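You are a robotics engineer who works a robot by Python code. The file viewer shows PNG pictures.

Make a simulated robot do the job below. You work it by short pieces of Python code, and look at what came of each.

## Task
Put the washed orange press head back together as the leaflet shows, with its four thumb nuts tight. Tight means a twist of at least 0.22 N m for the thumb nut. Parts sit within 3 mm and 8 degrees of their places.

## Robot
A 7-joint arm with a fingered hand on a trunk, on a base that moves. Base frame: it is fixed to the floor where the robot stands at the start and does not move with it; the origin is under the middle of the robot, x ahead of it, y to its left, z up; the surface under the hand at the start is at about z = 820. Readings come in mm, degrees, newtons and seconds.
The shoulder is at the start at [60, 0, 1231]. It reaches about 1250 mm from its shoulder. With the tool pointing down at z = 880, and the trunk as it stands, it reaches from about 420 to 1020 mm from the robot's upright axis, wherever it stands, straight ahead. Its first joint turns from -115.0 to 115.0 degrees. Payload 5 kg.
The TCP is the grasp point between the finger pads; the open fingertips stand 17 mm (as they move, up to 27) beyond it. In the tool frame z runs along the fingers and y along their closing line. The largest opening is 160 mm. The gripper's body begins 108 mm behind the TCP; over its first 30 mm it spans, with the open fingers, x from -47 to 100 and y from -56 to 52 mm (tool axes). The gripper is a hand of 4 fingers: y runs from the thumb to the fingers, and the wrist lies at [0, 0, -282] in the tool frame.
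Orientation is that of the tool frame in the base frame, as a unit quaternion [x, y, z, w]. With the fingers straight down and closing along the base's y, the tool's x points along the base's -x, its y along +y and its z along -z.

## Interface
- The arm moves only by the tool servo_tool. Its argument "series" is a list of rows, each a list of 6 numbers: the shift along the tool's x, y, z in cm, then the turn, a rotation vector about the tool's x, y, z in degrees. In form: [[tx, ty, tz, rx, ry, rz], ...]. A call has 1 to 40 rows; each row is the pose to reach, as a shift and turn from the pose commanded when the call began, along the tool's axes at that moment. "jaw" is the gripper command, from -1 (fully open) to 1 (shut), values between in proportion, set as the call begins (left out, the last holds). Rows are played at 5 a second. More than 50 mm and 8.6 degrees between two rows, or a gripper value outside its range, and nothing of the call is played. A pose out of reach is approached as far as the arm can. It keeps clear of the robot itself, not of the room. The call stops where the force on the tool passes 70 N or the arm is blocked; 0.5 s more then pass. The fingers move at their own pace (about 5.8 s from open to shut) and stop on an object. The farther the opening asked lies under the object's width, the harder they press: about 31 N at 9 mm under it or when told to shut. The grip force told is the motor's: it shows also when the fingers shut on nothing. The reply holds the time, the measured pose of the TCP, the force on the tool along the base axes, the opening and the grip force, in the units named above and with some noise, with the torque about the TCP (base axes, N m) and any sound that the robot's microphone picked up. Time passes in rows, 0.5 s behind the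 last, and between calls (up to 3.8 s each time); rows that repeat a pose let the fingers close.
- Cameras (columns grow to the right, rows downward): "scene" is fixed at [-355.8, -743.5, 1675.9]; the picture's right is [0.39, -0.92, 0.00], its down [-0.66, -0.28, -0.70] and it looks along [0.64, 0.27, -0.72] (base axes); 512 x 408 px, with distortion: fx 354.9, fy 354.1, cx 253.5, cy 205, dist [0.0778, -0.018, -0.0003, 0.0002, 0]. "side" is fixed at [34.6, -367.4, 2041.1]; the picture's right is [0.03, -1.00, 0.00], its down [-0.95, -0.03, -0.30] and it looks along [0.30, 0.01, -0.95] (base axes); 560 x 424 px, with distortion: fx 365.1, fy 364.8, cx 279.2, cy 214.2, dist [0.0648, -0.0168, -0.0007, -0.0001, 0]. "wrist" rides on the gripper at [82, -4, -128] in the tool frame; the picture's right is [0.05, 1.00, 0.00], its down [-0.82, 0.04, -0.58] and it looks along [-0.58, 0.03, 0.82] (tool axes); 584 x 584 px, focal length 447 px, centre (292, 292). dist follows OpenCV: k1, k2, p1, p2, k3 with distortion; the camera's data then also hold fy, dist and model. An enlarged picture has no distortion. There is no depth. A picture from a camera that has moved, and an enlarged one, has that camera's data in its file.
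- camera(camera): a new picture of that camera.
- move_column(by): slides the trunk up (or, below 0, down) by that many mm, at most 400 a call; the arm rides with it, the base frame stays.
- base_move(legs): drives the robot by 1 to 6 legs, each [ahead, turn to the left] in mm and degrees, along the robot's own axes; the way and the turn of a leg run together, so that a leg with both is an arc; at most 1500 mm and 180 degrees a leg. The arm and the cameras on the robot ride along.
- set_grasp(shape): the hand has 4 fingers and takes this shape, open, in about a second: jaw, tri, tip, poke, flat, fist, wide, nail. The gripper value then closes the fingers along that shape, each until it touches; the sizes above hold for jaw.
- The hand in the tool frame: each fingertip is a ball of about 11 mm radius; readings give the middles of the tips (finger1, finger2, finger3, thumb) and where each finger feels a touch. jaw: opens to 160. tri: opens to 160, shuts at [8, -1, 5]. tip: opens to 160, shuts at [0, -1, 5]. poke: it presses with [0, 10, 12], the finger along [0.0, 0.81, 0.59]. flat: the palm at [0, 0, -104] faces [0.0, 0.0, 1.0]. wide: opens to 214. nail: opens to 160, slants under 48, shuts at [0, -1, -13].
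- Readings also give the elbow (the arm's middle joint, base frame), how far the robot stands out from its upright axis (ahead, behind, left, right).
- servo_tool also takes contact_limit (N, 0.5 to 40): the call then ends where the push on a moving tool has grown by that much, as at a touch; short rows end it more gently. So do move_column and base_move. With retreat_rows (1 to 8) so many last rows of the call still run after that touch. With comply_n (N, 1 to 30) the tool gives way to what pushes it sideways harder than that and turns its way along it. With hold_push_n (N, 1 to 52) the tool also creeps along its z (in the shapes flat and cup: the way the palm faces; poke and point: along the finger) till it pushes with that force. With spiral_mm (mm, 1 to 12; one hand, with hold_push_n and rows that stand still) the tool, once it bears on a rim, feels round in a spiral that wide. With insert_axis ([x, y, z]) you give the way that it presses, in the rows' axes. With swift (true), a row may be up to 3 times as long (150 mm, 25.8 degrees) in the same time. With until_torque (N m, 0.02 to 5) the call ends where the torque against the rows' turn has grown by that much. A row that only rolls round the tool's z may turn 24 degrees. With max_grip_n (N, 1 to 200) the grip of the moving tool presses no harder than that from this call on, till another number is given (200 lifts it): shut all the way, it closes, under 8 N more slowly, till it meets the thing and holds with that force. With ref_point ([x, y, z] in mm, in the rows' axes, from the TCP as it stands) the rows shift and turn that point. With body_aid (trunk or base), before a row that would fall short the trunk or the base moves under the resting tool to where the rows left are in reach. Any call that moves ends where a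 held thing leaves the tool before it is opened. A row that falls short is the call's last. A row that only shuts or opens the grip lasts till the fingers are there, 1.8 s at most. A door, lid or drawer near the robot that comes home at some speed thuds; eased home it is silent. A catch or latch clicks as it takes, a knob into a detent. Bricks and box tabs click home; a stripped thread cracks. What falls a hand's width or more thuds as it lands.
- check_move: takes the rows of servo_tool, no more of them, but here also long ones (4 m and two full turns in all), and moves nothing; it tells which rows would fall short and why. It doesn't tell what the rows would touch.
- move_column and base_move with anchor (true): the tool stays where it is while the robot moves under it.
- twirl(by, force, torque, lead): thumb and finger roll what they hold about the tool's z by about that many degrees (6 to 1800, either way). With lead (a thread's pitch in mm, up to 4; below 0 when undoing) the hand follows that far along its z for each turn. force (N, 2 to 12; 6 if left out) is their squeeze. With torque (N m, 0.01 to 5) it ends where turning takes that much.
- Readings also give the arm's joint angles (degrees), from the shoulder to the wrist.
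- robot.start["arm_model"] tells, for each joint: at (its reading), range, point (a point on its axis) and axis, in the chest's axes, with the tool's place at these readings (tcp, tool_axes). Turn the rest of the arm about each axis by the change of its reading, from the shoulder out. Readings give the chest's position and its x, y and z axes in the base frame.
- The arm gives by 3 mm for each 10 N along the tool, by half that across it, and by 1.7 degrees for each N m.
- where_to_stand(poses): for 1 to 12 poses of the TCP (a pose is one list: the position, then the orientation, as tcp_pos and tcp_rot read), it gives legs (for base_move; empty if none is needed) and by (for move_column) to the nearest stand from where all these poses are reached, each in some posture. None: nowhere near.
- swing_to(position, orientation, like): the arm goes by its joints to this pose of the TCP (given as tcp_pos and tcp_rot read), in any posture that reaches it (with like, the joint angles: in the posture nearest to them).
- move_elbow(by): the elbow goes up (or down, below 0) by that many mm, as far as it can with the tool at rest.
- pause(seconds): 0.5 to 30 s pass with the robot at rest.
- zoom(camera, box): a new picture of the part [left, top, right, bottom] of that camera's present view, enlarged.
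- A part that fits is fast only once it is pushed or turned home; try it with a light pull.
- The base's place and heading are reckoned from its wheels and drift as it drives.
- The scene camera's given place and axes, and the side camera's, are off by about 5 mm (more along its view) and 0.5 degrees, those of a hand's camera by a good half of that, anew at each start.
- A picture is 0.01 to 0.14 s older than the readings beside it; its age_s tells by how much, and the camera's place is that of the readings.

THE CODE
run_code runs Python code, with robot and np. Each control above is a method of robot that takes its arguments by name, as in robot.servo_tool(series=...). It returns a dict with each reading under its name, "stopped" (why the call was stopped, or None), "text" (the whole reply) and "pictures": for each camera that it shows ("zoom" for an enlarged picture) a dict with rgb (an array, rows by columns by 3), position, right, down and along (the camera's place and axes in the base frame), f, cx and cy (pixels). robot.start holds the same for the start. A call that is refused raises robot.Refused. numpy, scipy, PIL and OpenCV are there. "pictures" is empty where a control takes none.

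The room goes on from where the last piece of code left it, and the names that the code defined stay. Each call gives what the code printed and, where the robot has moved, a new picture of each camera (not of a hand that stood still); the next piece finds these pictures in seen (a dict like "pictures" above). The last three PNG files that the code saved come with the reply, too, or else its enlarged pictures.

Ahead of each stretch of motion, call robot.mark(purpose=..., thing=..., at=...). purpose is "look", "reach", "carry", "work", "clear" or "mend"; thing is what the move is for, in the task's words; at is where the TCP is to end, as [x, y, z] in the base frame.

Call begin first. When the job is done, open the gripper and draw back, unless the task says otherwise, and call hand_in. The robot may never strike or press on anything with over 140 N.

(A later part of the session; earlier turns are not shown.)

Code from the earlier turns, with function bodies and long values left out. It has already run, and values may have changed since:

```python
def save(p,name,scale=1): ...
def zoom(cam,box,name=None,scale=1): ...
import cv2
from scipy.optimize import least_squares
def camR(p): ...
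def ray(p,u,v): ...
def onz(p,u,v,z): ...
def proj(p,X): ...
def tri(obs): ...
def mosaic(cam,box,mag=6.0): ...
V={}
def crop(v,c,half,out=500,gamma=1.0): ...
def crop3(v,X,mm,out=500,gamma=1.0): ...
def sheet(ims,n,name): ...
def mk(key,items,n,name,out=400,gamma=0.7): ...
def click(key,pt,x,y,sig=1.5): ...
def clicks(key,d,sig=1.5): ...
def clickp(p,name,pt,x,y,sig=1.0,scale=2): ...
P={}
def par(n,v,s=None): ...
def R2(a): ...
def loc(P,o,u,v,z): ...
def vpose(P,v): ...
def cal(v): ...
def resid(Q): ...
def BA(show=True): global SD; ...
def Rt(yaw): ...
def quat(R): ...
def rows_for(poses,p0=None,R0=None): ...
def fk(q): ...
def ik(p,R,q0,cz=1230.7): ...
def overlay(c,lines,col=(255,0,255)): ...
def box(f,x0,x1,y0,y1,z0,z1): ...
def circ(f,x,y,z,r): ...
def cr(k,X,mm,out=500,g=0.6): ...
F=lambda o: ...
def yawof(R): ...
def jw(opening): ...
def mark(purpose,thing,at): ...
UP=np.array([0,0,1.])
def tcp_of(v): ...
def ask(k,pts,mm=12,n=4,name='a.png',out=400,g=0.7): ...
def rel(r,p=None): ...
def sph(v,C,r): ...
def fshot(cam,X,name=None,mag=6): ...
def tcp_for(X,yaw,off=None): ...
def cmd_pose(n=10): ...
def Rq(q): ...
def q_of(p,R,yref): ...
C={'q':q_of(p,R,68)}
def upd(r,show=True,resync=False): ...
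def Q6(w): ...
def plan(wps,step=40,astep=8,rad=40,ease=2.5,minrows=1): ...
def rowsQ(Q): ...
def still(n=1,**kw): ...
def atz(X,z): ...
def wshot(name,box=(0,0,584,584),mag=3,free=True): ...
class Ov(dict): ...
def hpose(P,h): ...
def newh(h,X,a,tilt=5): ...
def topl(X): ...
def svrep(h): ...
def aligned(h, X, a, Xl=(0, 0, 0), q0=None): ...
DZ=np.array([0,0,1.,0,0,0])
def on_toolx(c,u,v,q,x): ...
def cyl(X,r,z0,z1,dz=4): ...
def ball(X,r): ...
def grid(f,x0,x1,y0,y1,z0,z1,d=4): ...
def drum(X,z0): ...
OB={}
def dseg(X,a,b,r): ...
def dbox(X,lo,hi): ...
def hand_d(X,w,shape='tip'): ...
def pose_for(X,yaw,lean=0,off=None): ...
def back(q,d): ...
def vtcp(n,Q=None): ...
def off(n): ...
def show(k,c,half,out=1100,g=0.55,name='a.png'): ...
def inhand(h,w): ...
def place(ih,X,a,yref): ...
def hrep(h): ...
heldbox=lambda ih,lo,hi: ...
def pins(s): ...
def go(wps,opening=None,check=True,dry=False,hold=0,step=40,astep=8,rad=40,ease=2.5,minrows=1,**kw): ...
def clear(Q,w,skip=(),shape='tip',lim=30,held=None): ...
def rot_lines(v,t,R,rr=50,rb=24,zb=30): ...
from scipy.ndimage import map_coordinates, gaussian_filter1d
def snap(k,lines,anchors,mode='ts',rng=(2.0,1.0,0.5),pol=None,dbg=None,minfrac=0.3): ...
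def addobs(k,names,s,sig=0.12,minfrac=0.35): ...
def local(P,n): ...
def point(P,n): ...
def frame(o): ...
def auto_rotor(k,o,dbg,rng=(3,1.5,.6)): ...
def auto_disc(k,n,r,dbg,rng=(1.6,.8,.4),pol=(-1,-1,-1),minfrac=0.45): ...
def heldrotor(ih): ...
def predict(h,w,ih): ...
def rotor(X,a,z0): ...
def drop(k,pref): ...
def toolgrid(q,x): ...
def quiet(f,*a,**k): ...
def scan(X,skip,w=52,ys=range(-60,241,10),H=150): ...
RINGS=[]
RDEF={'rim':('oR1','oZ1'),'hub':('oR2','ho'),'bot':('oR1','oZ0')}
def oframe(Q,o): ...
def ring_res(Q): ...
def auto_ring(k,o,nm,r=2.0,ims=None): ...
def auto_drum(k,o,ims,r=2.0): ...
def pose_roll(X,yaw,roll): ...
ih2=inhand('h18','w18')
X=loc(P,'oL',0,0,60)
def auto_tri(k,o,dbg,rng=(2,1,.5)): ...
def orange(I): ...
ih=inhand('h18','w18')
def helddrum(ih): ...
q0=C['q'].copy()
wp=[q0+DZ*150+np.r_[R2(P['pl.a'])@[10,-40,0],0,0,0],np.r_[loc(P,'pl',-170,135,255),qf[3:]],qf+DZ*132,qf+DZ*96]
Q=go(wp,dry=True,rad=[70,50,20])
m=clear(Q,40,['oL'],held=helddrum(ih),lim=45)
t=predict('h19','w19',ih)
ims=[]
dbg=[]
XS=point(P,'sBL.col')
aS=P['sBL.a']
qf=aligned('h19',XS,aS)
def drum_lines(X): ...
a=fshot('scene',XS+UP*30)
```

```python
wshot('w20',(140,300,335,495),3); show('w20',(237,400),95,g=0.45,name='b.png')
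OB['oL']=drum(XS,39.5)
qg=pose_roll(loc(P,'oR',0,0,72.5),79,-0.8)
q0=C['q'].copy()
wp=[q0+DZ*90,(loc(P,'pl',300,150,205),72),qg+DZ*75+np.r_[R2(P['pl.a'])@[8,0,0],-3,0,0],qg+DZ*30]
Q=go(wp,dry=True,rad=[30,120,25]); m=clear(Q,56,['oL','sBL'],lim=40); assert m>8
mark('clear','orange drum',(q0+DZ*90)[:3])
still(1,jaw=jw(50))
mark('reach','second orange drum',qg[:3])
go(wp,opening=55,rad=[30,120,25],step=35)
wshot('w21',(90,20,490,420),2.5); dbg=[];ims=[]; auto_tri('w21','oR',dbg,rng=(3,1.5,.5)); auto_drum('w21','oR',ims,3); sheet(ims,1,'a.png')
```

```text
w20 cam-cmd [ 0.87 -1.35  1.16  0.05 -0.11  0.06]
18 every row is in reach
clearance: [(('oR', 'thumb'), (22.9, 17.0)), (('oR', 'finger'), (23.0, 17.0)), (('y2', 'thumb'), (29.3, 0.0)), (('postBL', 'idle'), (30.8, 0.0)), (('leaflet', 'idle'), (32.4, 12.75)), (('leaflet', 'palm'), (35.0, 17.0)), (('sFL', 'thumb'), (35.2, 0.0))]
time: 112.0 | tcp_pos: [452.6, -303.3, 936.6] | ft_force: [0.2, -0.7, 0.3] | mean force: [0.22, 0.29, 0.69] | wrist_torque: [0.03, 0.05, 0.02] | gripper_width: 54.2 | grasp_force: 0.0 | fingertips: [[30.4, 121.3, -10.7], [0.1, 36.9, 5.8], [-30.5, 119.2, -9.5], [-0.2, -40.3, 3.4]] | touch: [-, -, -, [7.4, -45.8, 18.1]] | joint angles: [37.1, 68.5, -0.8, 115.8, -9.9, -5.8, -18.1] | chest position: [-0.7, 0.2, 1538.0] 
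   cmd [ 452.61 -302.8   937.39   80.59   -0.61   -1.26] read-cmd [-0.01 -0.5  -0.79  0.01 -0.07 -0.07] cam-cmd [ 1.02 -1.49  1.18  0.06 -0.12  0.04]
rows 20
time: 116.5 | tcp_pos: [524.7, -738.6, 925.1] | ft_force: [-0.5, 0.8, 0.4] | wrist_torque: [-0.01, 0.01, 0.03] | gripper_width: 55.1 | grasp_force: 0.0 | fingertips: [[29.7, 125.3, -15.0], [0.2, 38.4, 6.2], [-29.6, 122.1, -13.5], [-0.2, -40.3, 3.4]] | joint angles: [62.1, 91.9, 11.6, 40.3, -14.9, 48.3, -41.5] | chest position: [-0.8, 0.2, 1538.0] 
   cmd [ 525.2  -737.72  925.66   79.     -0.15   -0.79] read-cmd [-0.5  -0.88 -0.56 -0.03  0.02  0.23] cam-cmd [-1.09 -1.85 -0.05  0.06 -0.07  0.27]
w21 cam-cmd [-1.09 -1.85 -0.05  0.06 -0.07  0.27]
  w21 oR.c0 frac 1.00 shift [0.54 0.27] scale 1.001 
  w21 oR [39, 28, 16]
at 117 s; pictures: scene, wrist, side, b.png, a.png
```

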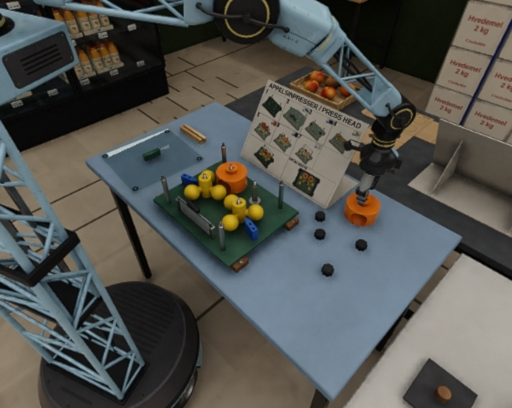

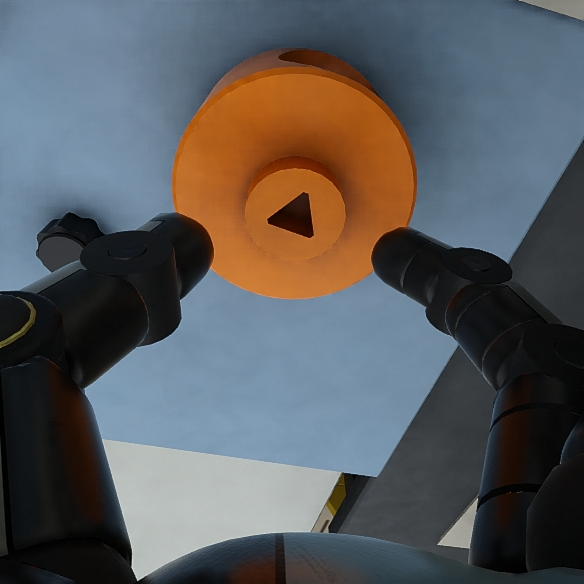

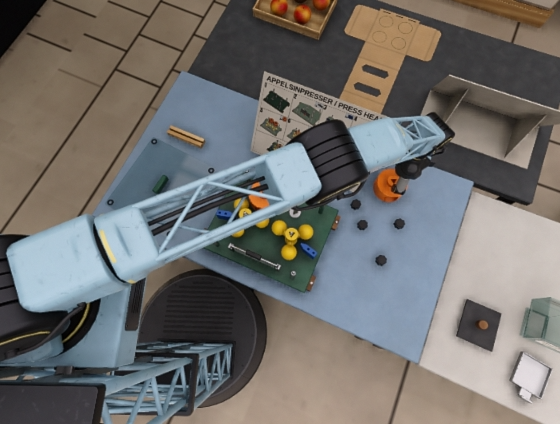

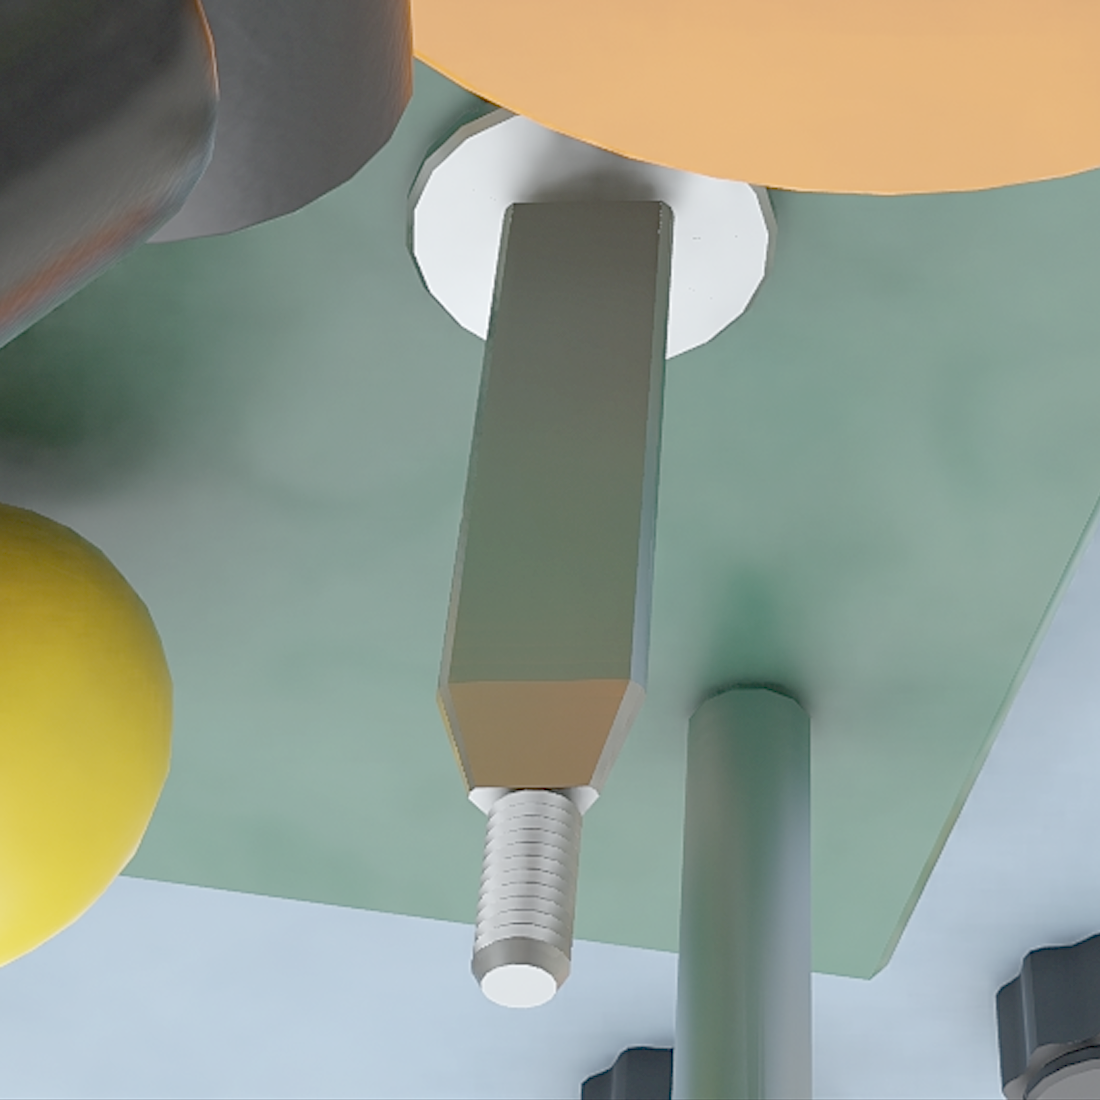

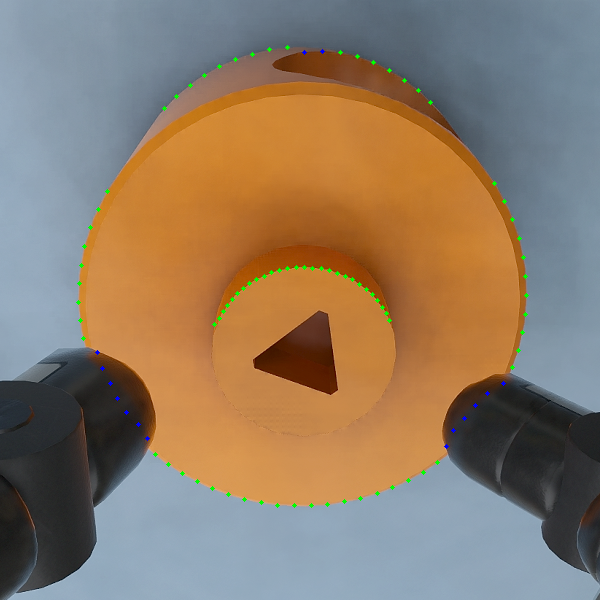

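```python
clicks('w20',{'sBR.c1':[(505,208)],'sBR.c0':[(672,206)],'sBR.s1':[(440,687)],'sBR.s0':[(642,685)],'sBR.top':[(519,986)]},2); auto_disc('w20','sBR.col',19,None)
BA(False); print({k:round(P[k+'.a'],2) for k in('sBL','sBR','oR')},off('w21'))
qg=pose_roll(loc(P,'oR',0,0,73),79,-0.8)-off('w21'); print(qg)
mark('reach','second orange drum',qg[:3])
go([qg+DZ*16,qg-DZ*4],opening=48,step=4.5,rad=5,ease=0,contact_limit=4)
still(1,jaw=1,max_grip_n=16)
wshot('w22',(110,50,480,400),2.5)
newh('h22',loc(P,'oR',0,0,0),P['oR.a']); ims=[]
auto_tri('w22','h22:oR',None); auto_drum('w22','h22:oR',ims); BA(False); hrep('h22'); ih=inhand('h22','w22'); print(ih[0],'hub top in tool',ih[0]+ih[1]@[0,0,72])
X=loc(P,'oR',0,0,60); sheet(ims+[cr(fshot('scene',X),X,60,600)],2,'a.png')
```

```text
w20 sBR.col frac 0.59 shift [0.4  0.89] scale 0.999 
rms 0.5241111932127549
{'sBL': np.float64(52.89), 'sBR': np.float64(23.16), 'oR': np.float64(60.21)} [-1.44 -1.62 -0.1   0.05 -0.07  0.26]
[ 526.75 -736.13  896.41   78.95   -0.09   -1.05]
rows 8
time: 118.8 | tcp_pos: [525.6, -736.0, 897.2] | ft_force: [-0.4, -0.8, 1.4] | wrist_torque: [-0.01, 0.06, 0.02] | gripper_width: 47.9 | grasp_force: 0.1 | fingertips: [[29.8, 124.2, -14.2], [-0.1, 34.3, 6.0], [-30.2, 121.8, -12.1], [-0.2, -35.9, 3.2]] | touch: [-, -, -, [-4.3, -40.9, 19.0]] | joint angles: [61.7, 95.9, 11.9, 35.3, -14.5, 49.3, -42.5] | chest position: [-0.9, 0.3, 1537.9] | stopped in row 8: the force on the tool changed by as much as was asked; the commanded pose now lies on the row's line, as far along as the tool got 
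   cmd [ 526.4  -736.09  896.4    78.97    0.02   -1.01] read-cmd [-0.8   0.09  0.8   0.16  0.14  0.1 ] cam-cmd [-0.01 -0.95  2.17  0.17  0.09  0.06]
   on line [ 526.75 -736.13  896.42   78.95   -0.09   -1.05]
time: 120.0 | tcp_pos: [525.6, -736.0, 896.8] | ft_force: [-0.4, 0.7, 1.0] | mean force: [-0.57, -0.2, 1.75] | wrist_torque: [0.01, 0.1, 0.03] | gripper_width: 37.1 | grasp_force: 15.9 | fingertips: [[30.4, 111.7, -5.6], [0.0, 28.0, 5.4], [-30.0, 110.1, -2.4], [-0.1, -31.4, 4.3]] | touch: [-, [-1.2, 20.2, 6.1], -, [0.5, -23.2, 6.7]] | joint angles: [61.7, 95.9, 11.9, 35.3, -14.6, 49.3, -42.5] | chest position: [-0.7, -0.0, 1537.9] 
   cmd [ 526.75 -736.13  896.42   78.95   -0.09   -1.05] read-cmd [-1.15  0.13  0.38  0.17  0.24  0.14] cam-cmd [-0.26 -0.86  1.72  0.21  0.22  0.12]
w22 cam-cmd [-0.26 -0.86  1.72  0.21  0.22  0.12]
  w22 h22:oR.c0 frac 1.00 shift [ 1.44 -0.17] scale 1.008 
  w22 h22:oR [36, 27, 19]
rms 0.5223481346006925
h22 at [ 526.51 -737.31  819.11] plate [318.54 313.78   0.82] a 60.14±0.40 tilt [ 0.07 -0.05] ± [0.13 0.15]
[-0.74 -1.14 79.01] hub top in tool [-0.45 -0.06  7.02]
at 120 s; pictures: scene, wrist, side, a.png
```

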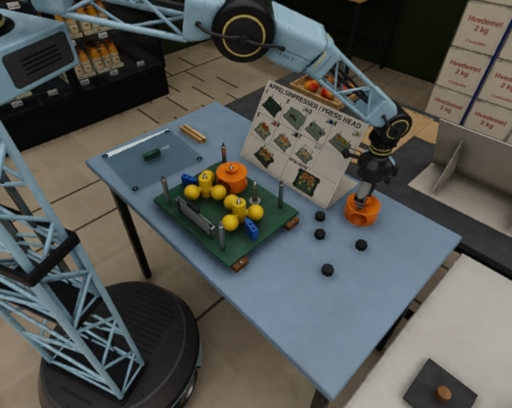

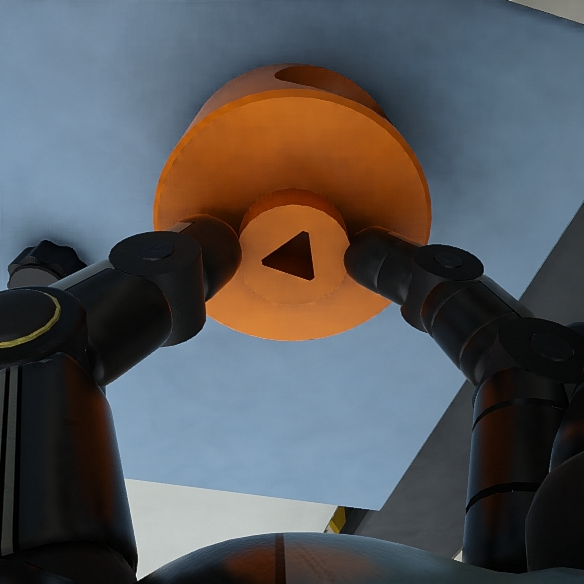

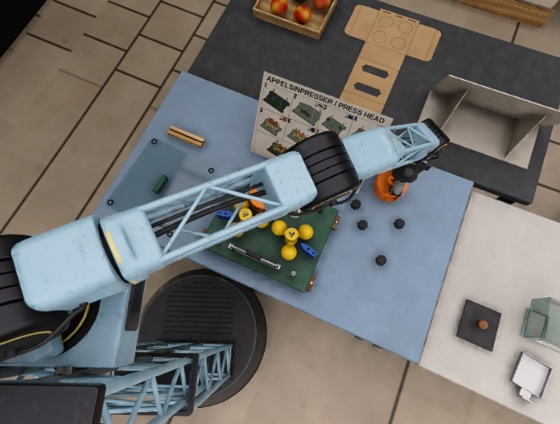

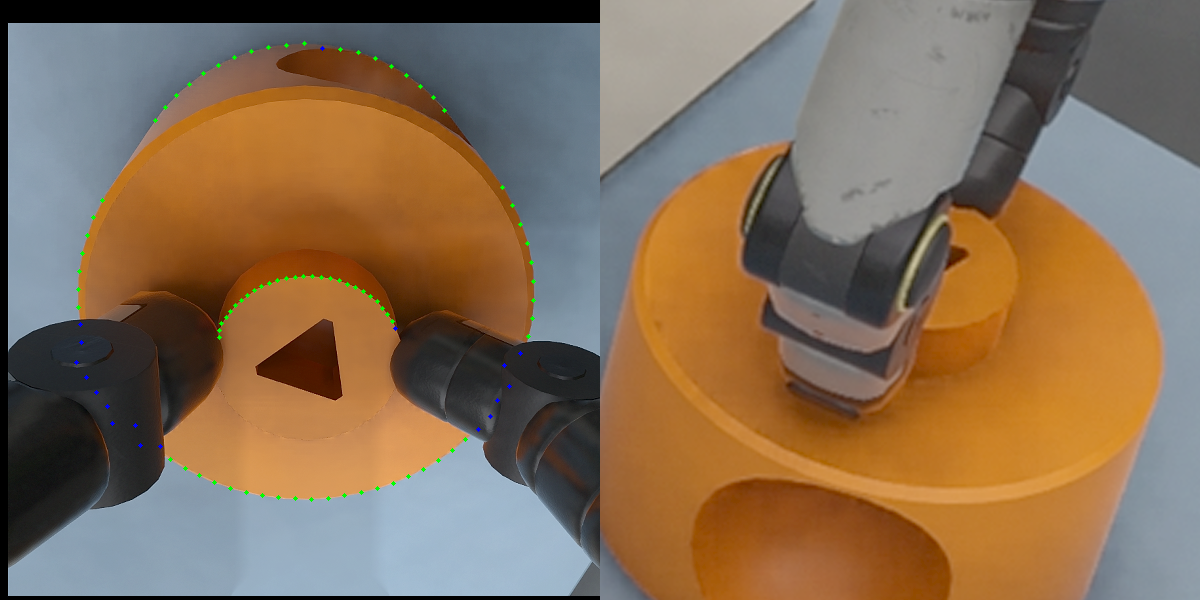

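```python
XS=point(P,'sBR.col'); aS=P['sBR.a']; qf=place(ih,XS,aS,42)-np.array([-0.3,-0.8,0.3,0,.1,.15]); print(qf)
q0=C['q'].copy()
wp=[q0+DZ*75+np.r_[R2(P['pl.a'])@[0,-10,0],0,0,0],np.r_[loc(P,'pl',235,165,255),50,qf[4:]],qf+DZ*136,qf+DZ*96]
Q=go(wp,dry=True,rad=[35,60,20],step=26,astep=6,ease=3.5); m=clear(Q,40,['oR'],held=helddrum(ih),lim=45); assert m>6
clear([qf+DZ*96,qf],52,['oR','sBR'],held=helddrum(ih),lim=20)
mark('carry','second orange drum',qf[:3])
go(wp,step=26,astep=6,rad=[35,60,20],ease=3.5)
wshot('w23'); t=predict('h23','w23',ih); fshot('scene',t+UP*20,'sc23'); fshot('side',t+UP*20,'sd23')
ims=[];dbg=[]
for k in('w23','sc23','sd23'): auto_drum(k,'h23:oR',ims,2.5); auto_tri(k,'h23:oR',dbg)
for n,r_ in(('postBR',2.2),('postFR',2.2),('kBR',3.9),('kFR',3.9),('sBL.top',3),('sFR.top',3),('sFL.top',3)): auto_disc('w23',n,r_,dbg,minfrac=0.8)
sheet(dbg,4,'a.png'); sheet(ims,3,'b.png')
```

```text
[ 412.9  -407.32  936.69   42.19   -0.58   -0.89]
22 every row is in reach
clearance: [(('sBR', 'held'), (9.1, 21.0)), (('leaflet', 'idle'), (17.1, 6.5)), (('postBR', 'held'), (19.6, 17.25)), (('leaflet', 'held'), (27.4, 5.0)), (('leaflet', 'palm'), (31.8, 0.25)), (('y1', 'held'), (33.2, 21.0)), (('oL', 'held'), (38.7, 21.0)), (('sFR', 'held'), (39.8, 21.0))]
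clearance: [(('y1', 'held'), (5.9, 1.0)), (('oL', 'held'), (7.2, 0.5)), (('postBR', 'idle'), (11.1, 1.0))]
rows 22
time: 125.1 | tcp_pos: [414.2, -405.4, 1032.2] | ft_force: [-0.6, -0.2, -2.2] | wrist_torque: [0.0, -0.01, 0.02] | gripper_width: 37.0 | grasp_force: 15.8 | fingertips: [[30.0, 95.0, 5.0], [-0.4, 27.2, 6.4], [-29.5, 95.8, 4.9], [-0.1, -31.4, 4.3]] | touch: [-, [-0.6, 20.0, 5.9], -, [-0.4, -20.8, 5.0]] | joint angles: [49.5, 57.8, 0.3, 116.4, 1.3, 5.0, -2.9] | chest position: [-0.6, 0.4, 1538.0] 
   cmd [ 412.9  -407.32 1032.69   42.19   -0.58   -0.89] read-cmd [ 1.3   1.92 -0.49  0.01  0.25  0.15] cam-cmd [-1.02 -0.84  0.09  0.12  0.22  0.21]
w23 cam-cmd [-1.02 -0.84  0.09  0.12  0.22  0.21]
  w23 h23:oR [33, 28, 19]
  w23 h23:oR.c0 frac 1.00 shift [ 0.11 -0.02] scale 1.000 
  sc23 h23:oR [14, 20, 23]
  sc23 h23:oR.c0 frac 1.00 shift [-0.36 -0.56] scale 0.987 
  sd23 h23:oR [4, 25, 29]
  sd23 h23:oR.c0 frac 0.35 shift [0.69 0.6 ] scale 0.858 SKIPPED
  w23 postBR frac 0.49 shift [ 0.85 -0.64] scale 0.839 SKIPPED
  w23 postFR frac 0.57 shift [ 0.48 -0.59] scale 0.640 SKIPPED
  w23 kBR frac 0.57 shift [-0.56 -0.36] scale 0.878 SKIPPED
  w23 kFR frac 0.80 shift [0.47 0.94] scale 0.930 SKIPPED
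  w23 sFR.top frac 0.39 shift [-1.79  1.17] scale 1.031 SKIPPED
at 125 s; pictures: scene, wrist, side, a.png, b.png
```

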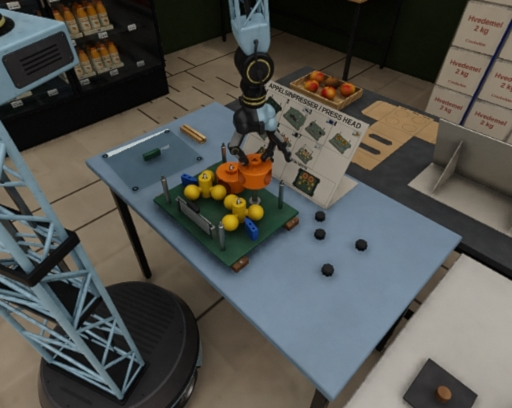

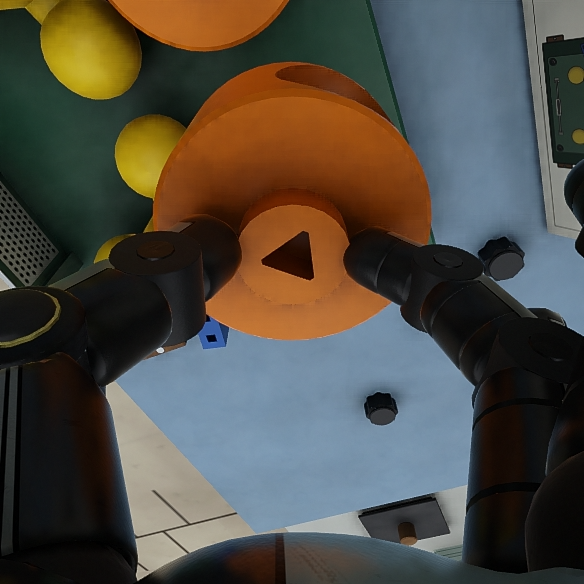

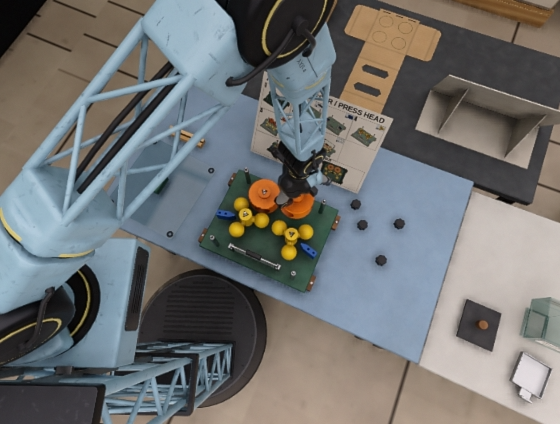

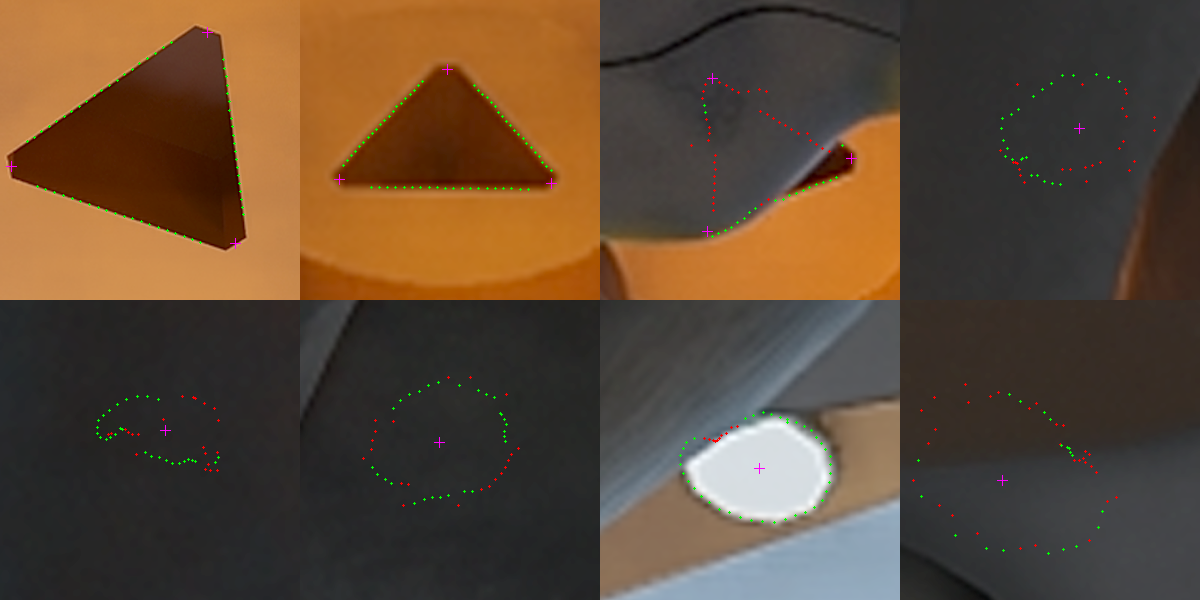

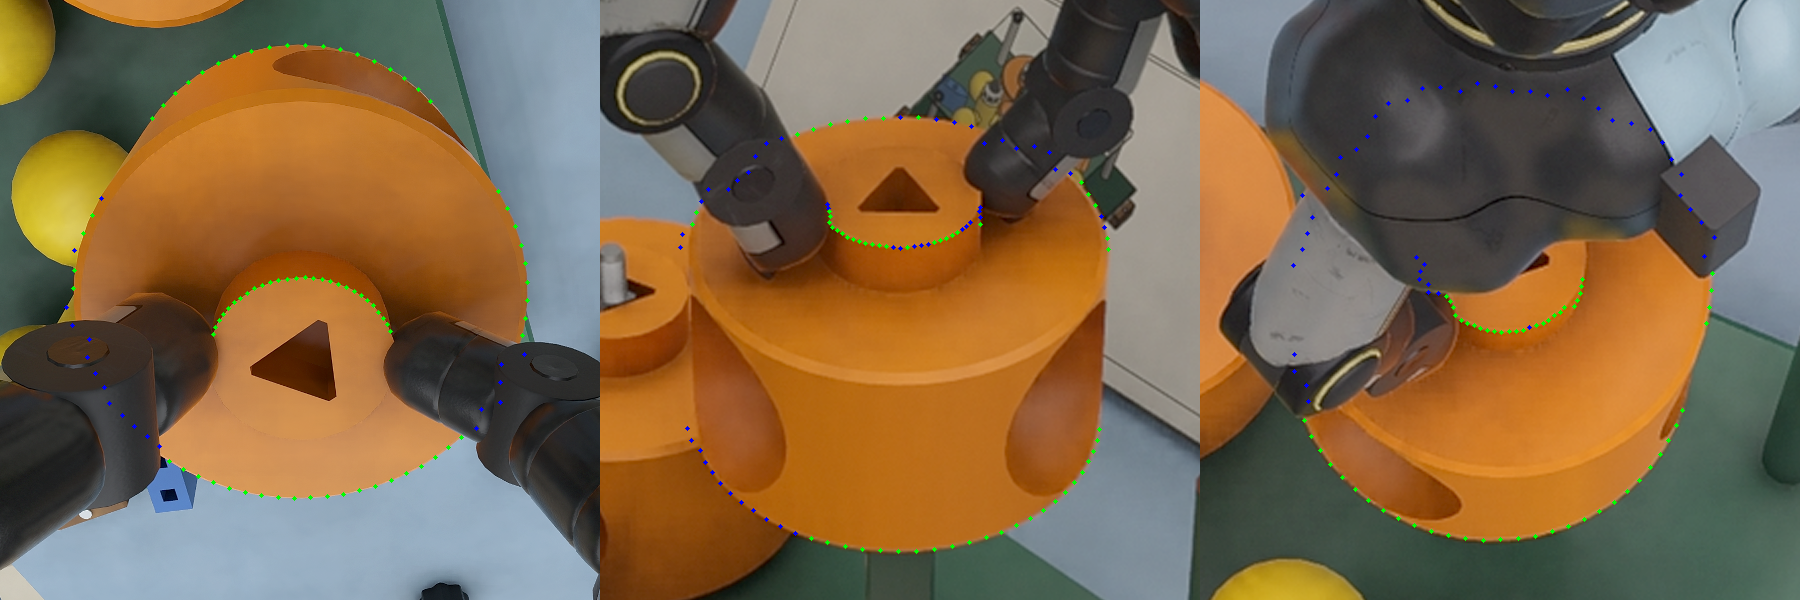

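```python
BA(False); hrep('h23')
XS=point(P,'sBR.col'); aS=P['sBR.a']; qf=aligned('h23',XS,aS); print(XS,aS,off('w23'),qf-C['q'])
assert np.abs((qf-C['q'])[[0,1,3,4,5]]).max()<3
mark('carry','second orange drum',qf[:3])
go([qf+DZ*92,qf-DZ*3],step=5,astep=3,rad=1,ease=0,contact_limit=8)
a=fshot('scene',XS+UP*30)
save(overlay(cr(a,XS+UP*30,85,900),drum_lines(XS)),'a.png')
```

```text
rms 0.5244504651663846
h23 at [ 411.9  -407.56  954.4 ] plate [ 55.44  84.33 136.1 ] a 22.89±0.33 tilt [ 0.35 -0.27] ± [0.1 0.1]
[ 412.3  -408.44  858.  ] 23.165943086299425 [-1.06 -0.5   0.62  0.11  0.26  0.21] [  0.76  -0.39 -96.4    0.28  -0.35   0.26]
rows 20
time: 129.8 | tcp_pos: [413.5, -406.6, 936.4] | ft_force: [-0.2, -0.9, -3.4] | wrist_torque: [0.0, 0.0, -0.03] | gripper_width: 37.0 | grasp_force: 15.7 | fingertips: [[30.0, 95.0, 5.0], [-0.4, 27.2, 6.4], [-29.5, 95.8, 4.9], [-0.1, -31.4, 4.3]] | touch: [-, [-1.0, 20.1, 6.1], -, [0.0, -21.0, 5.1]] | joint angles: [49.3, 68.8, 0.2, 110.1, 1.3, -0.1, -2.8] | chest position: [-0.8, 0.3, 1537.9] | stopped in row 20: the force on the tool changed by as much as was asked; the commanded pose now lies on the row's line, as far along as the tool got 
   cmd [ 413.59 -407.88  938.09   42.5    -0.88   -0.65] read-cmd [-0.09  1.28 -1.69 -0.16  0.01 -0.3 ] cam-cmd [-0.22  0.47 -1.04 -0.16  0.02 -0.2 ]
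   on line [ 413.66 -407.71  938.07   42.47   -0.93   -0.63]
at 130 s; pictures: scene, wrist, side, a.png
```

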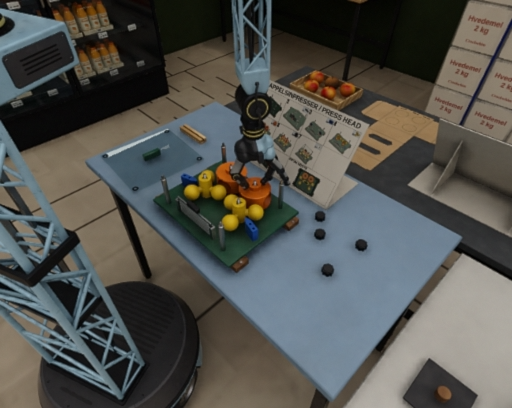

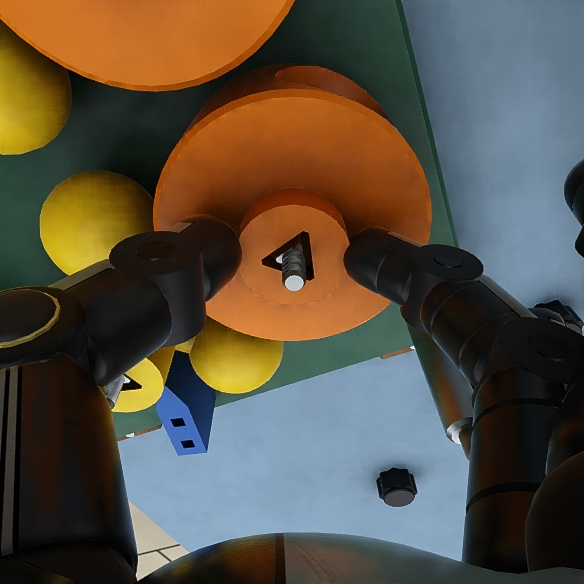

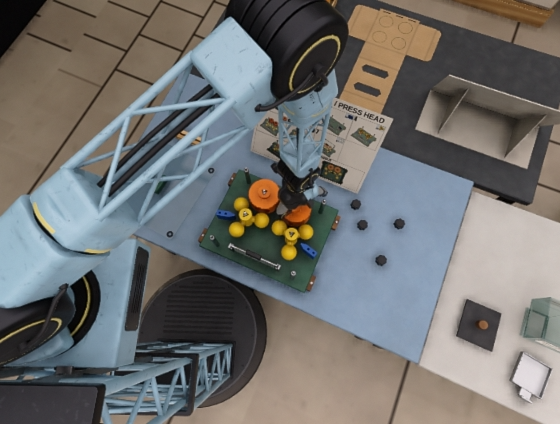

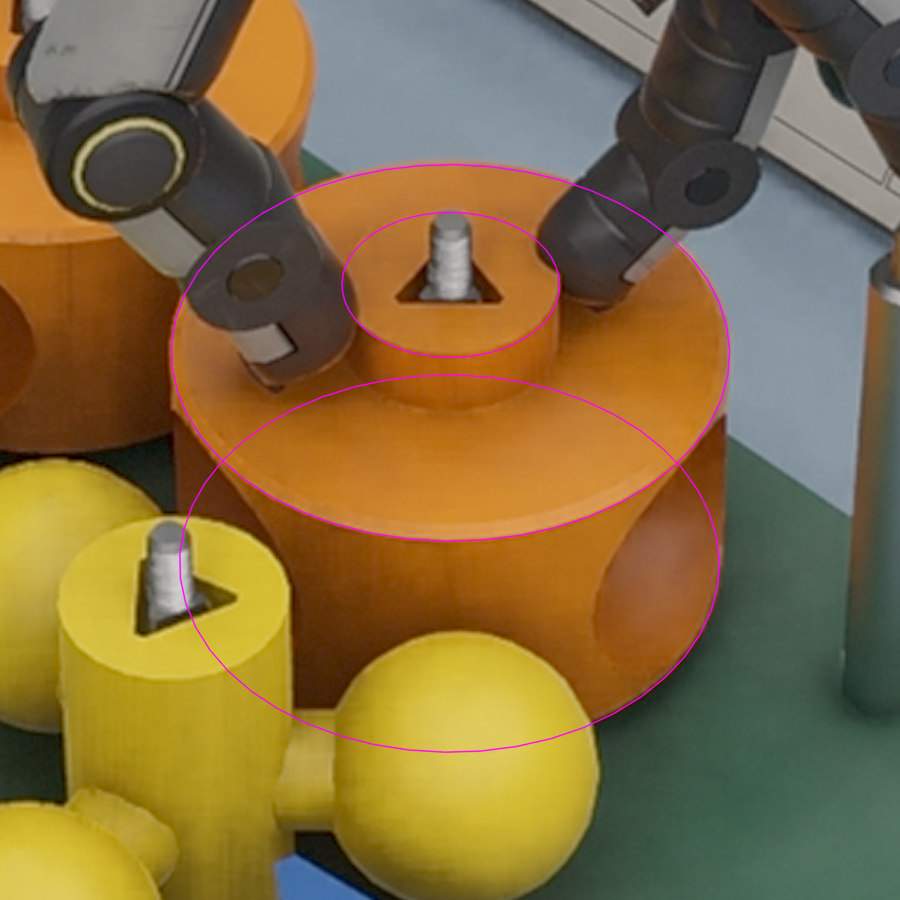

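```python
OB['oR']=drum(XS,39.5)
def rect(k,X,half=25,out=400,g=0.45):
    c=cal(V[k]); s=(np.arange(out)+.5-out/2)*2*half/out; G=np.stack([X[0]+s[None,:]+0*s[:,None],X[1]-s[:,None]+0*s[None,:],np.full((out,out),X[2])],-1)
    uv=(proj(c,G)-.5).astype(np.float32); im=cv2.remap(c['rgb'],uv[...,0],uv[...,1],cv2.INTER_CUBIC); im=(255*(im/255.)**g).astype(np.uint8)
    for r in(15,18): cv2.circle(im,(out//2,out//2),int(r*out/2/half),(255,0,255),1,cv2.LINE_AA)
    return im
ims=[rect('sd0',point(P,n)-UP*2.5) for n in('n1','n2','n3','n4')]+[rect('w23',point(P,'n2')-UP*2.5),rect('w19',point(P,'n1')-UP*2.5),rect('w6',point(P,'n3')-UP*2.5),rect('w6',point(P,'n4')-UP*2.5)]
X=atz(point(P,'n4'),P['zt']); f=lambda x,y,z:X+[x,y,z]
ims+=[overlay(cr(k,X+UP*10,25,400,0.45),circ(f,0,0,0,18)+circ(f,0,0,17,18)+circ(f,0,0,P['hn'],13.5)) for k in('sc0','w2','w9','w6')]
sheet(ims,4,'a.png'); print(P['hn'],P['zsh'],P['zcol'])
for n in('n1','n2','n3','n4'): print(n,scan(atz(point(P,n),P['zt']+15.5),[n],46,range(-60,181,10)))
for n in('sBL','sBR','sFL','sFR'): OB['nut'+n]=cyl(point(P,n+'.top'),18,111,132)
for n,h in(('sBL','oL'),('sBR','oR'),('sFL','y2'),('sFR','y1')): print(n,scan(atz(point(P,n+'.top'),P['zt']+121),[n,h,'nut'+n],46,range(-60,181,10)))
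```

```text
20.14988695823779 126.67039173037908 39.705636549508874
n1 -60:-6 -50:-4 -40:4 -30:12 -20:12 -10:8 0:14 10:20 20:27 30:20 40:7 50:-8 60:-14 70:-13 80:-14 90:-13 100:-13 110:-13 120:-13 130:-12 140:-12 150:-4 160:10 170:12 180:-8
n2 -60:4 -50:1 -40:4 -30:10 -20:-3 -10:-6 0:4 10:2 20:-6 30:-1 40:13 50:30 60:17 70:5 80:-5 90:-8 100:-2 110:-1 120:-8 130:-6 140:3 150:6 160:9 170:15 180:4
n3 -60:40 -50:40 -40:40 -30:40 -20:40 -10:40 0:40 10:40 20:40 30:40 40:40 50:40 60:40 70:40 80:40 90:40 100:40 110:40 120:37 130:19 140:10 150:10 160:-3 170:-4 180:4
n4 -60:40 -50:40 -40:40 -30:40 -20:40 -10:40 0:40 10:40 20:39 30:22 40:6 50:3 60:9 70:4 80:4 90:6 100:3 110:4 120:4 130:3 140:5 150:18 160:34 170:40 180:40
sBL -60:8 -50:-8 -40:-12 -30:-10 -20:-0 -10:-12 0:-12 10:-2 20:10 30:14 40:16 50:14 60:14 70:17 80:23 90:19 100:3 110:-11 120:-9 130:5 140:-1 150:-12 160:-4 170:10 180:18
sBR -60:2 -50:19 -40:20 -30:5 -20:-9 -10:-9 0:4 10:0 20:-11 30:-5 40:9 50:24 60:21 70:16 80:14 90:14 100:18 110:11 120:8 130:-8 140:-12 150:-10 160:-1 170:-12 180:-11
sFL -60:5 -50:16 -40:6 -30:7 -20:15 -10:5 0:9 10:11 20:-4 30:-11 40:-13 50:-6 60:-12 70:-12 80:-12 90:1 100:-2 110:-1 120:18 130:32 140:30 150:28 160:28 170:28 180:24
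sFR -60:8 -50:20 -40:25 -30:28 -20:28 -10:28 0:31 10:32 20:11 30:-6 40:4 50:-5 60:-12 70:-11 80:-5 90:-12 100:-13 110:-12 120:3 130:10 140:6 150:7 160:15 170:5 180:10
at 130 s; pictures: a.png
```

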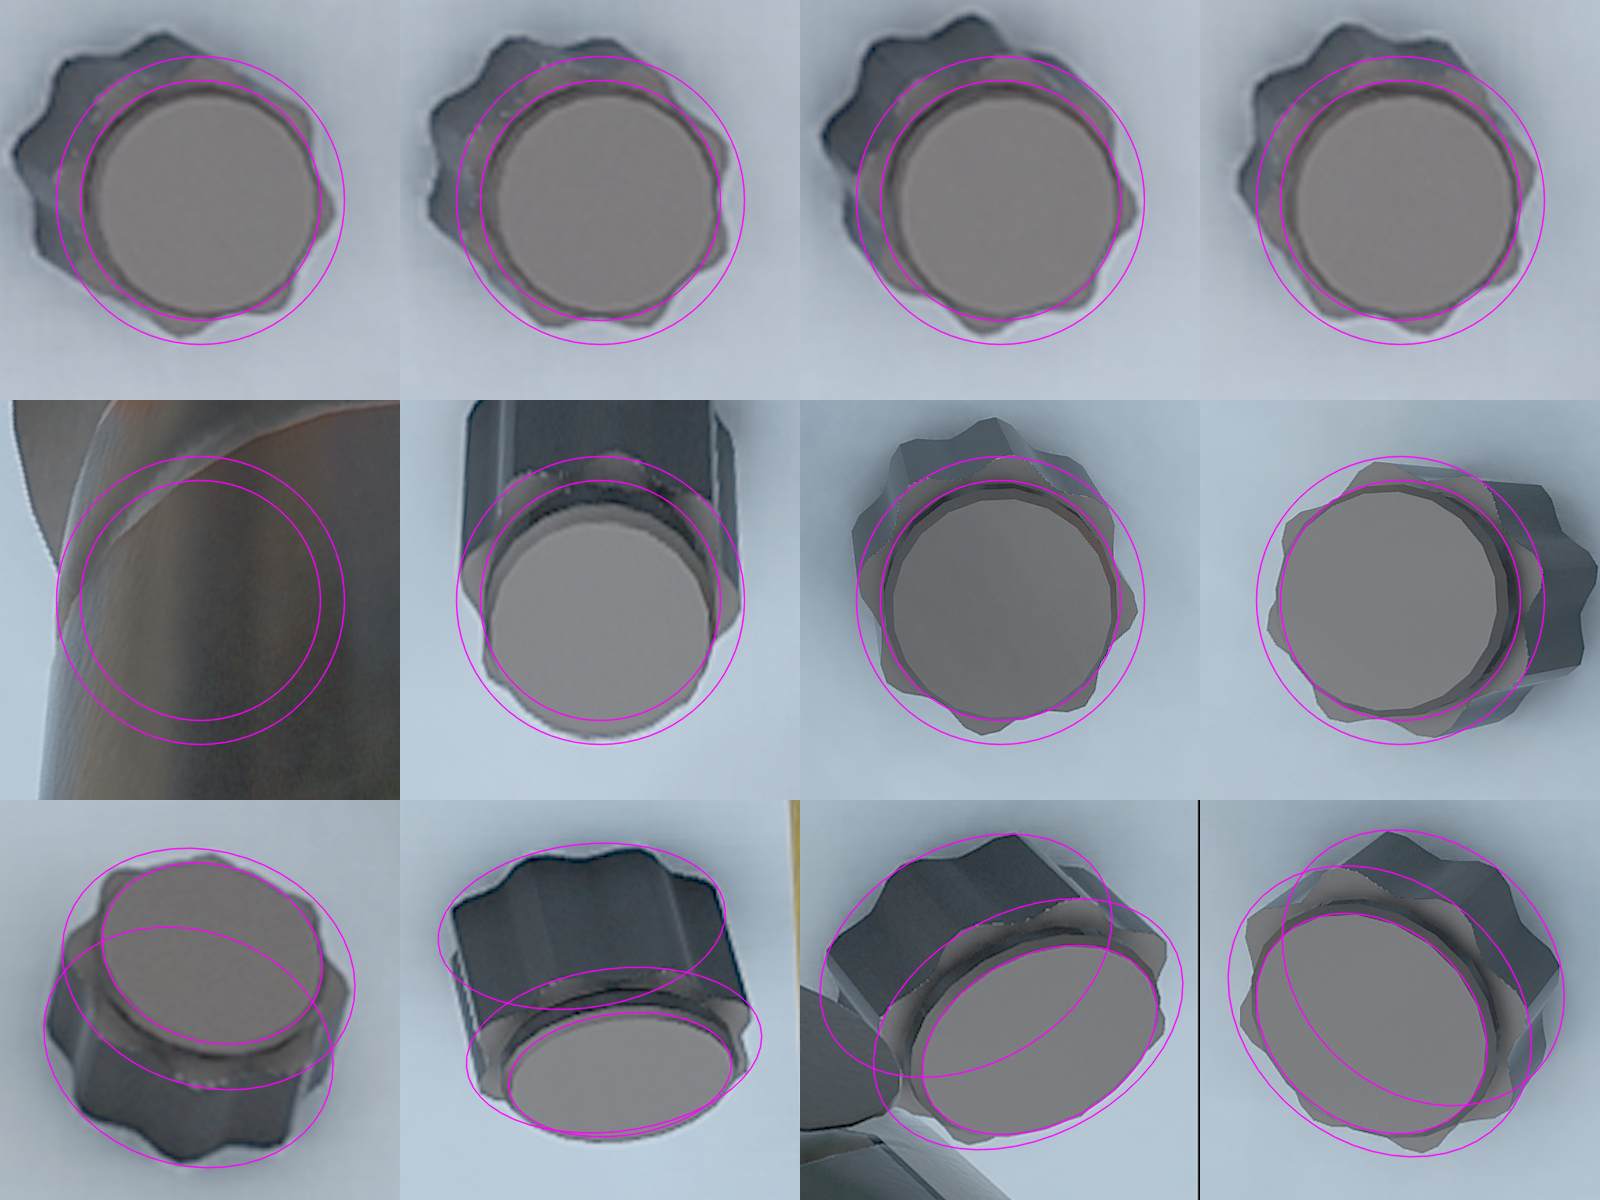

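```python
for n,a in dict(n1=-5.5,n2=22,n3=-5.5,n4=12).items(): par(n+'.a',a,1)
par('nR',13.4); RDEF['cap']=('nR','hn')
def auto_cap(k,o,ims,rng=(2.0,0.7,0.35)):
    v=V[k]; c=cal(v); t,Ro=oframe(P,o); a=np.linspace(0,2*np.pi,54,endpoint=False); rad=np.c_[np.cos(a),np.sin(a),0*a]
    X0=t+Ro@(UP*P['hn']); X=X0+rad*P['nR']@Ro.T; U=proj(c,X); c0=proj(c,X0)
    T=proj(c,X+np.cross(UP,rad)@Ro.T*.1)-U; N=np.c_[T[:,1],-T[:,0]]; N/=np.linalg.norm(N,axis=1)[:,None]; N*=np.sign((N*(U-c0)).sum(1))[:,None]
    pxmm=c['f']/((X0-c['position'])@c['along']); g=cv2.GaussianBlur(v['rgb'].astype(np.float32),(0,0),0.9)
    s=np.arange(-3.5*pxmm,3*pxmm,.25); Z=U[:,None]+s[None,:,None]*N[:,None]
    I=np.stack([map_coordinates(g[...,ch],[Z[...,1]-.5,Z[...,0]-.5],order=1,mode='nearest') for ch in range(3)],-1)
    G=np.linalg.norm(gaussian_filter1d(np.log(I+12),3,axis=1,order=1,mode='nearest'),axis=2)
    th=max(4.5*np.median(G[:,:len(s)//5]),0.006); y=np.full(len(a),np.nan)
    for i in range(len(a)):
        js=np.where((G[i,1:-1]>th)&(G[i,1:-1]>=G[i,:-2])&(G[i,1:-1]>=G[i,2:]))[0]
        if len(js): y[i]=s[js[0]+1]
    ok=~np.isnan(y); d=(U-c0)/(P['nR']*pxmm); J=np.c_[N,N[:,0]*d[:,0],N[:,1]*d[:,1],N[:,0]*d[:,1]+N[:,1]*d[:,0]]
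    x=least_squares(lambda x:np.r_[(J@x-y)[ok],0.3*x[2:]],np.zeros(5),loss='soft_l1',f_scale=.3).x
    x=least_squares(lambda x:np.r_[(J@x-y)[ok],0.1*x[2:]],x,loss='cauchy',f_scale=.6).x
    inl=ok&(np.abs(np.nan_to_num(J@x-y,nan=99))<max(0.2*pxmm,0.6)); E=U+N*np.nan_to_num(y)[:,None]
    RINGS[:]=[r for r in RINGS if r[:3]!=(k,o,'cap')]
    if inl.sum()>18: RINGS.append((k,o,'cap',(E[inl]-[v['cx'],v['cy']])/v['f']))
    cc=cr(k,X0,32,600,0.45); im=cc['rgb'].copy()
    for e,gd in zip((E-[v['cx'],v['cy']])/v['f']*cc['f']+[cc['cx'],cc['cy']],inl): cv2.circle(im,(int(e[0]),int(e[1])),2,(0,255,0) if gd else (255,0,0),-1)
    ims.append(im); print(' ',k,o,'cap inliers',inl.sum(),'shift',x[:2]/pxmm)
qg=pose_for(loc(P,'n1',0,0,15.5),17)-np.array([-0.8,-0.8,0,0,.1,.1])
q0=C['q'].copy()
wp=[q0+DZ*80,qg+DZ*180,qg+DZ*30]
Q=go(wp,dry=True,rad=[25,40]); m=clear(Q,50,['oR','sBR']+[k for k in OB if k.startswith('nut')],lim=35); assert m>8
mark('clear','second orange drum',(q0+DZ*80)[:3])
still(1,jaw=jw(48))
mark('reach','first thumb nut',qg[:3])
go(wp,rad=[25,40],step=35)
wshot('w24',(200,90,395,285),3); ims=[]; auto_cap('w24','n1',ims); auto_cap('w6','n3',ims); auto_cap('w6','n4',ims); sheet(ims,3,'a.png')
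```

```text
13 every row is in reach
clearance: [(('postBR', 'idle'), (14.2, 0.0)), (('n1', 'thumb'), (18.4, 12.0)), (('n1', 'finger'), (18.5, 12.0)), (('postBR', 'thumb'), (26.6, 5.0)), (('postBR', 'finger'), (32.7, 3.25))]
time: 131.1 | tcp_pos: [413.7, -406.9, 936.5] | ft_force: [-0.2, 0.2, 1.6] | mean force: [-0.1, 0.21, 0.57] | wrist_torque: [-0.01, 0.03, 0.03] | gripper_width: 48.1 | grasp_force: 0.0 | fingertips: [[30.0, 95.0, 5.0], [0.4, 32.6, 5.8], [-29.5, 95.8, 4.9], [-0.5, -37.0, 4.4]] | touch: [-, -, -, [-3.2, -41.4, 17.7]] | joint angles: [49.3, 68.8, 0.2, 110.0, 1.3, -0.1, -2.8] | chest position: [-0.7, 0.2, 1538.0] 
   cmd [ 413.66 -407.71  938.07   42.47   -0.93   -0.63] read-cmd [ 0.04  0.81 -1.57 -0.12  0.06 -0.32] cam-cmd [-0.11  0.16 -0.84 -0.13  0.09 -0.21]
rows 15
time: 134.5 | tcp_pos: [457.7, -621.6, 869.3] | ft_force: [-0.1, 0.1, 0.7] | wrist_torque: [0.06, -0.03, 0.05] | gripper_width: 48.8 | grasp_force: 0.1 | fingertips: [[30.2, 124.8, -14.6], [0.9, 33.6, 6.3], [-30.4, 122.9, -13.5], [-0.5, -37.0, 4.4]] | joint angles: [54.4, 84.0, -4.6, 70.6, 10.4, 25.8, 8.9] | chest position: [-0.8, 0.1, 1538.0] 
   cmd [ 459.32 -621.26  868.8    17.     -0.1    -0.1 ] read-cmd [-1.62 -0.34  0.5  -0.2   0.2   0.23] cam-cmd [-1.74 -1.17  1.21 -0.15  0.17  0.28]
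w24 cam-cmd [-1.74 -1.17  1.21 -0.15  0.17  0.28]
  w24 n1 cap inliers 54 shift [0.68 0.62]
  w6 n3 cap inliers 54 shift [-0.07  0.07]
  w6 n4 cap inliers 54 shift [-0.09  0.11]
at 134 s; pictures: scene, wrist, side, a.png
```

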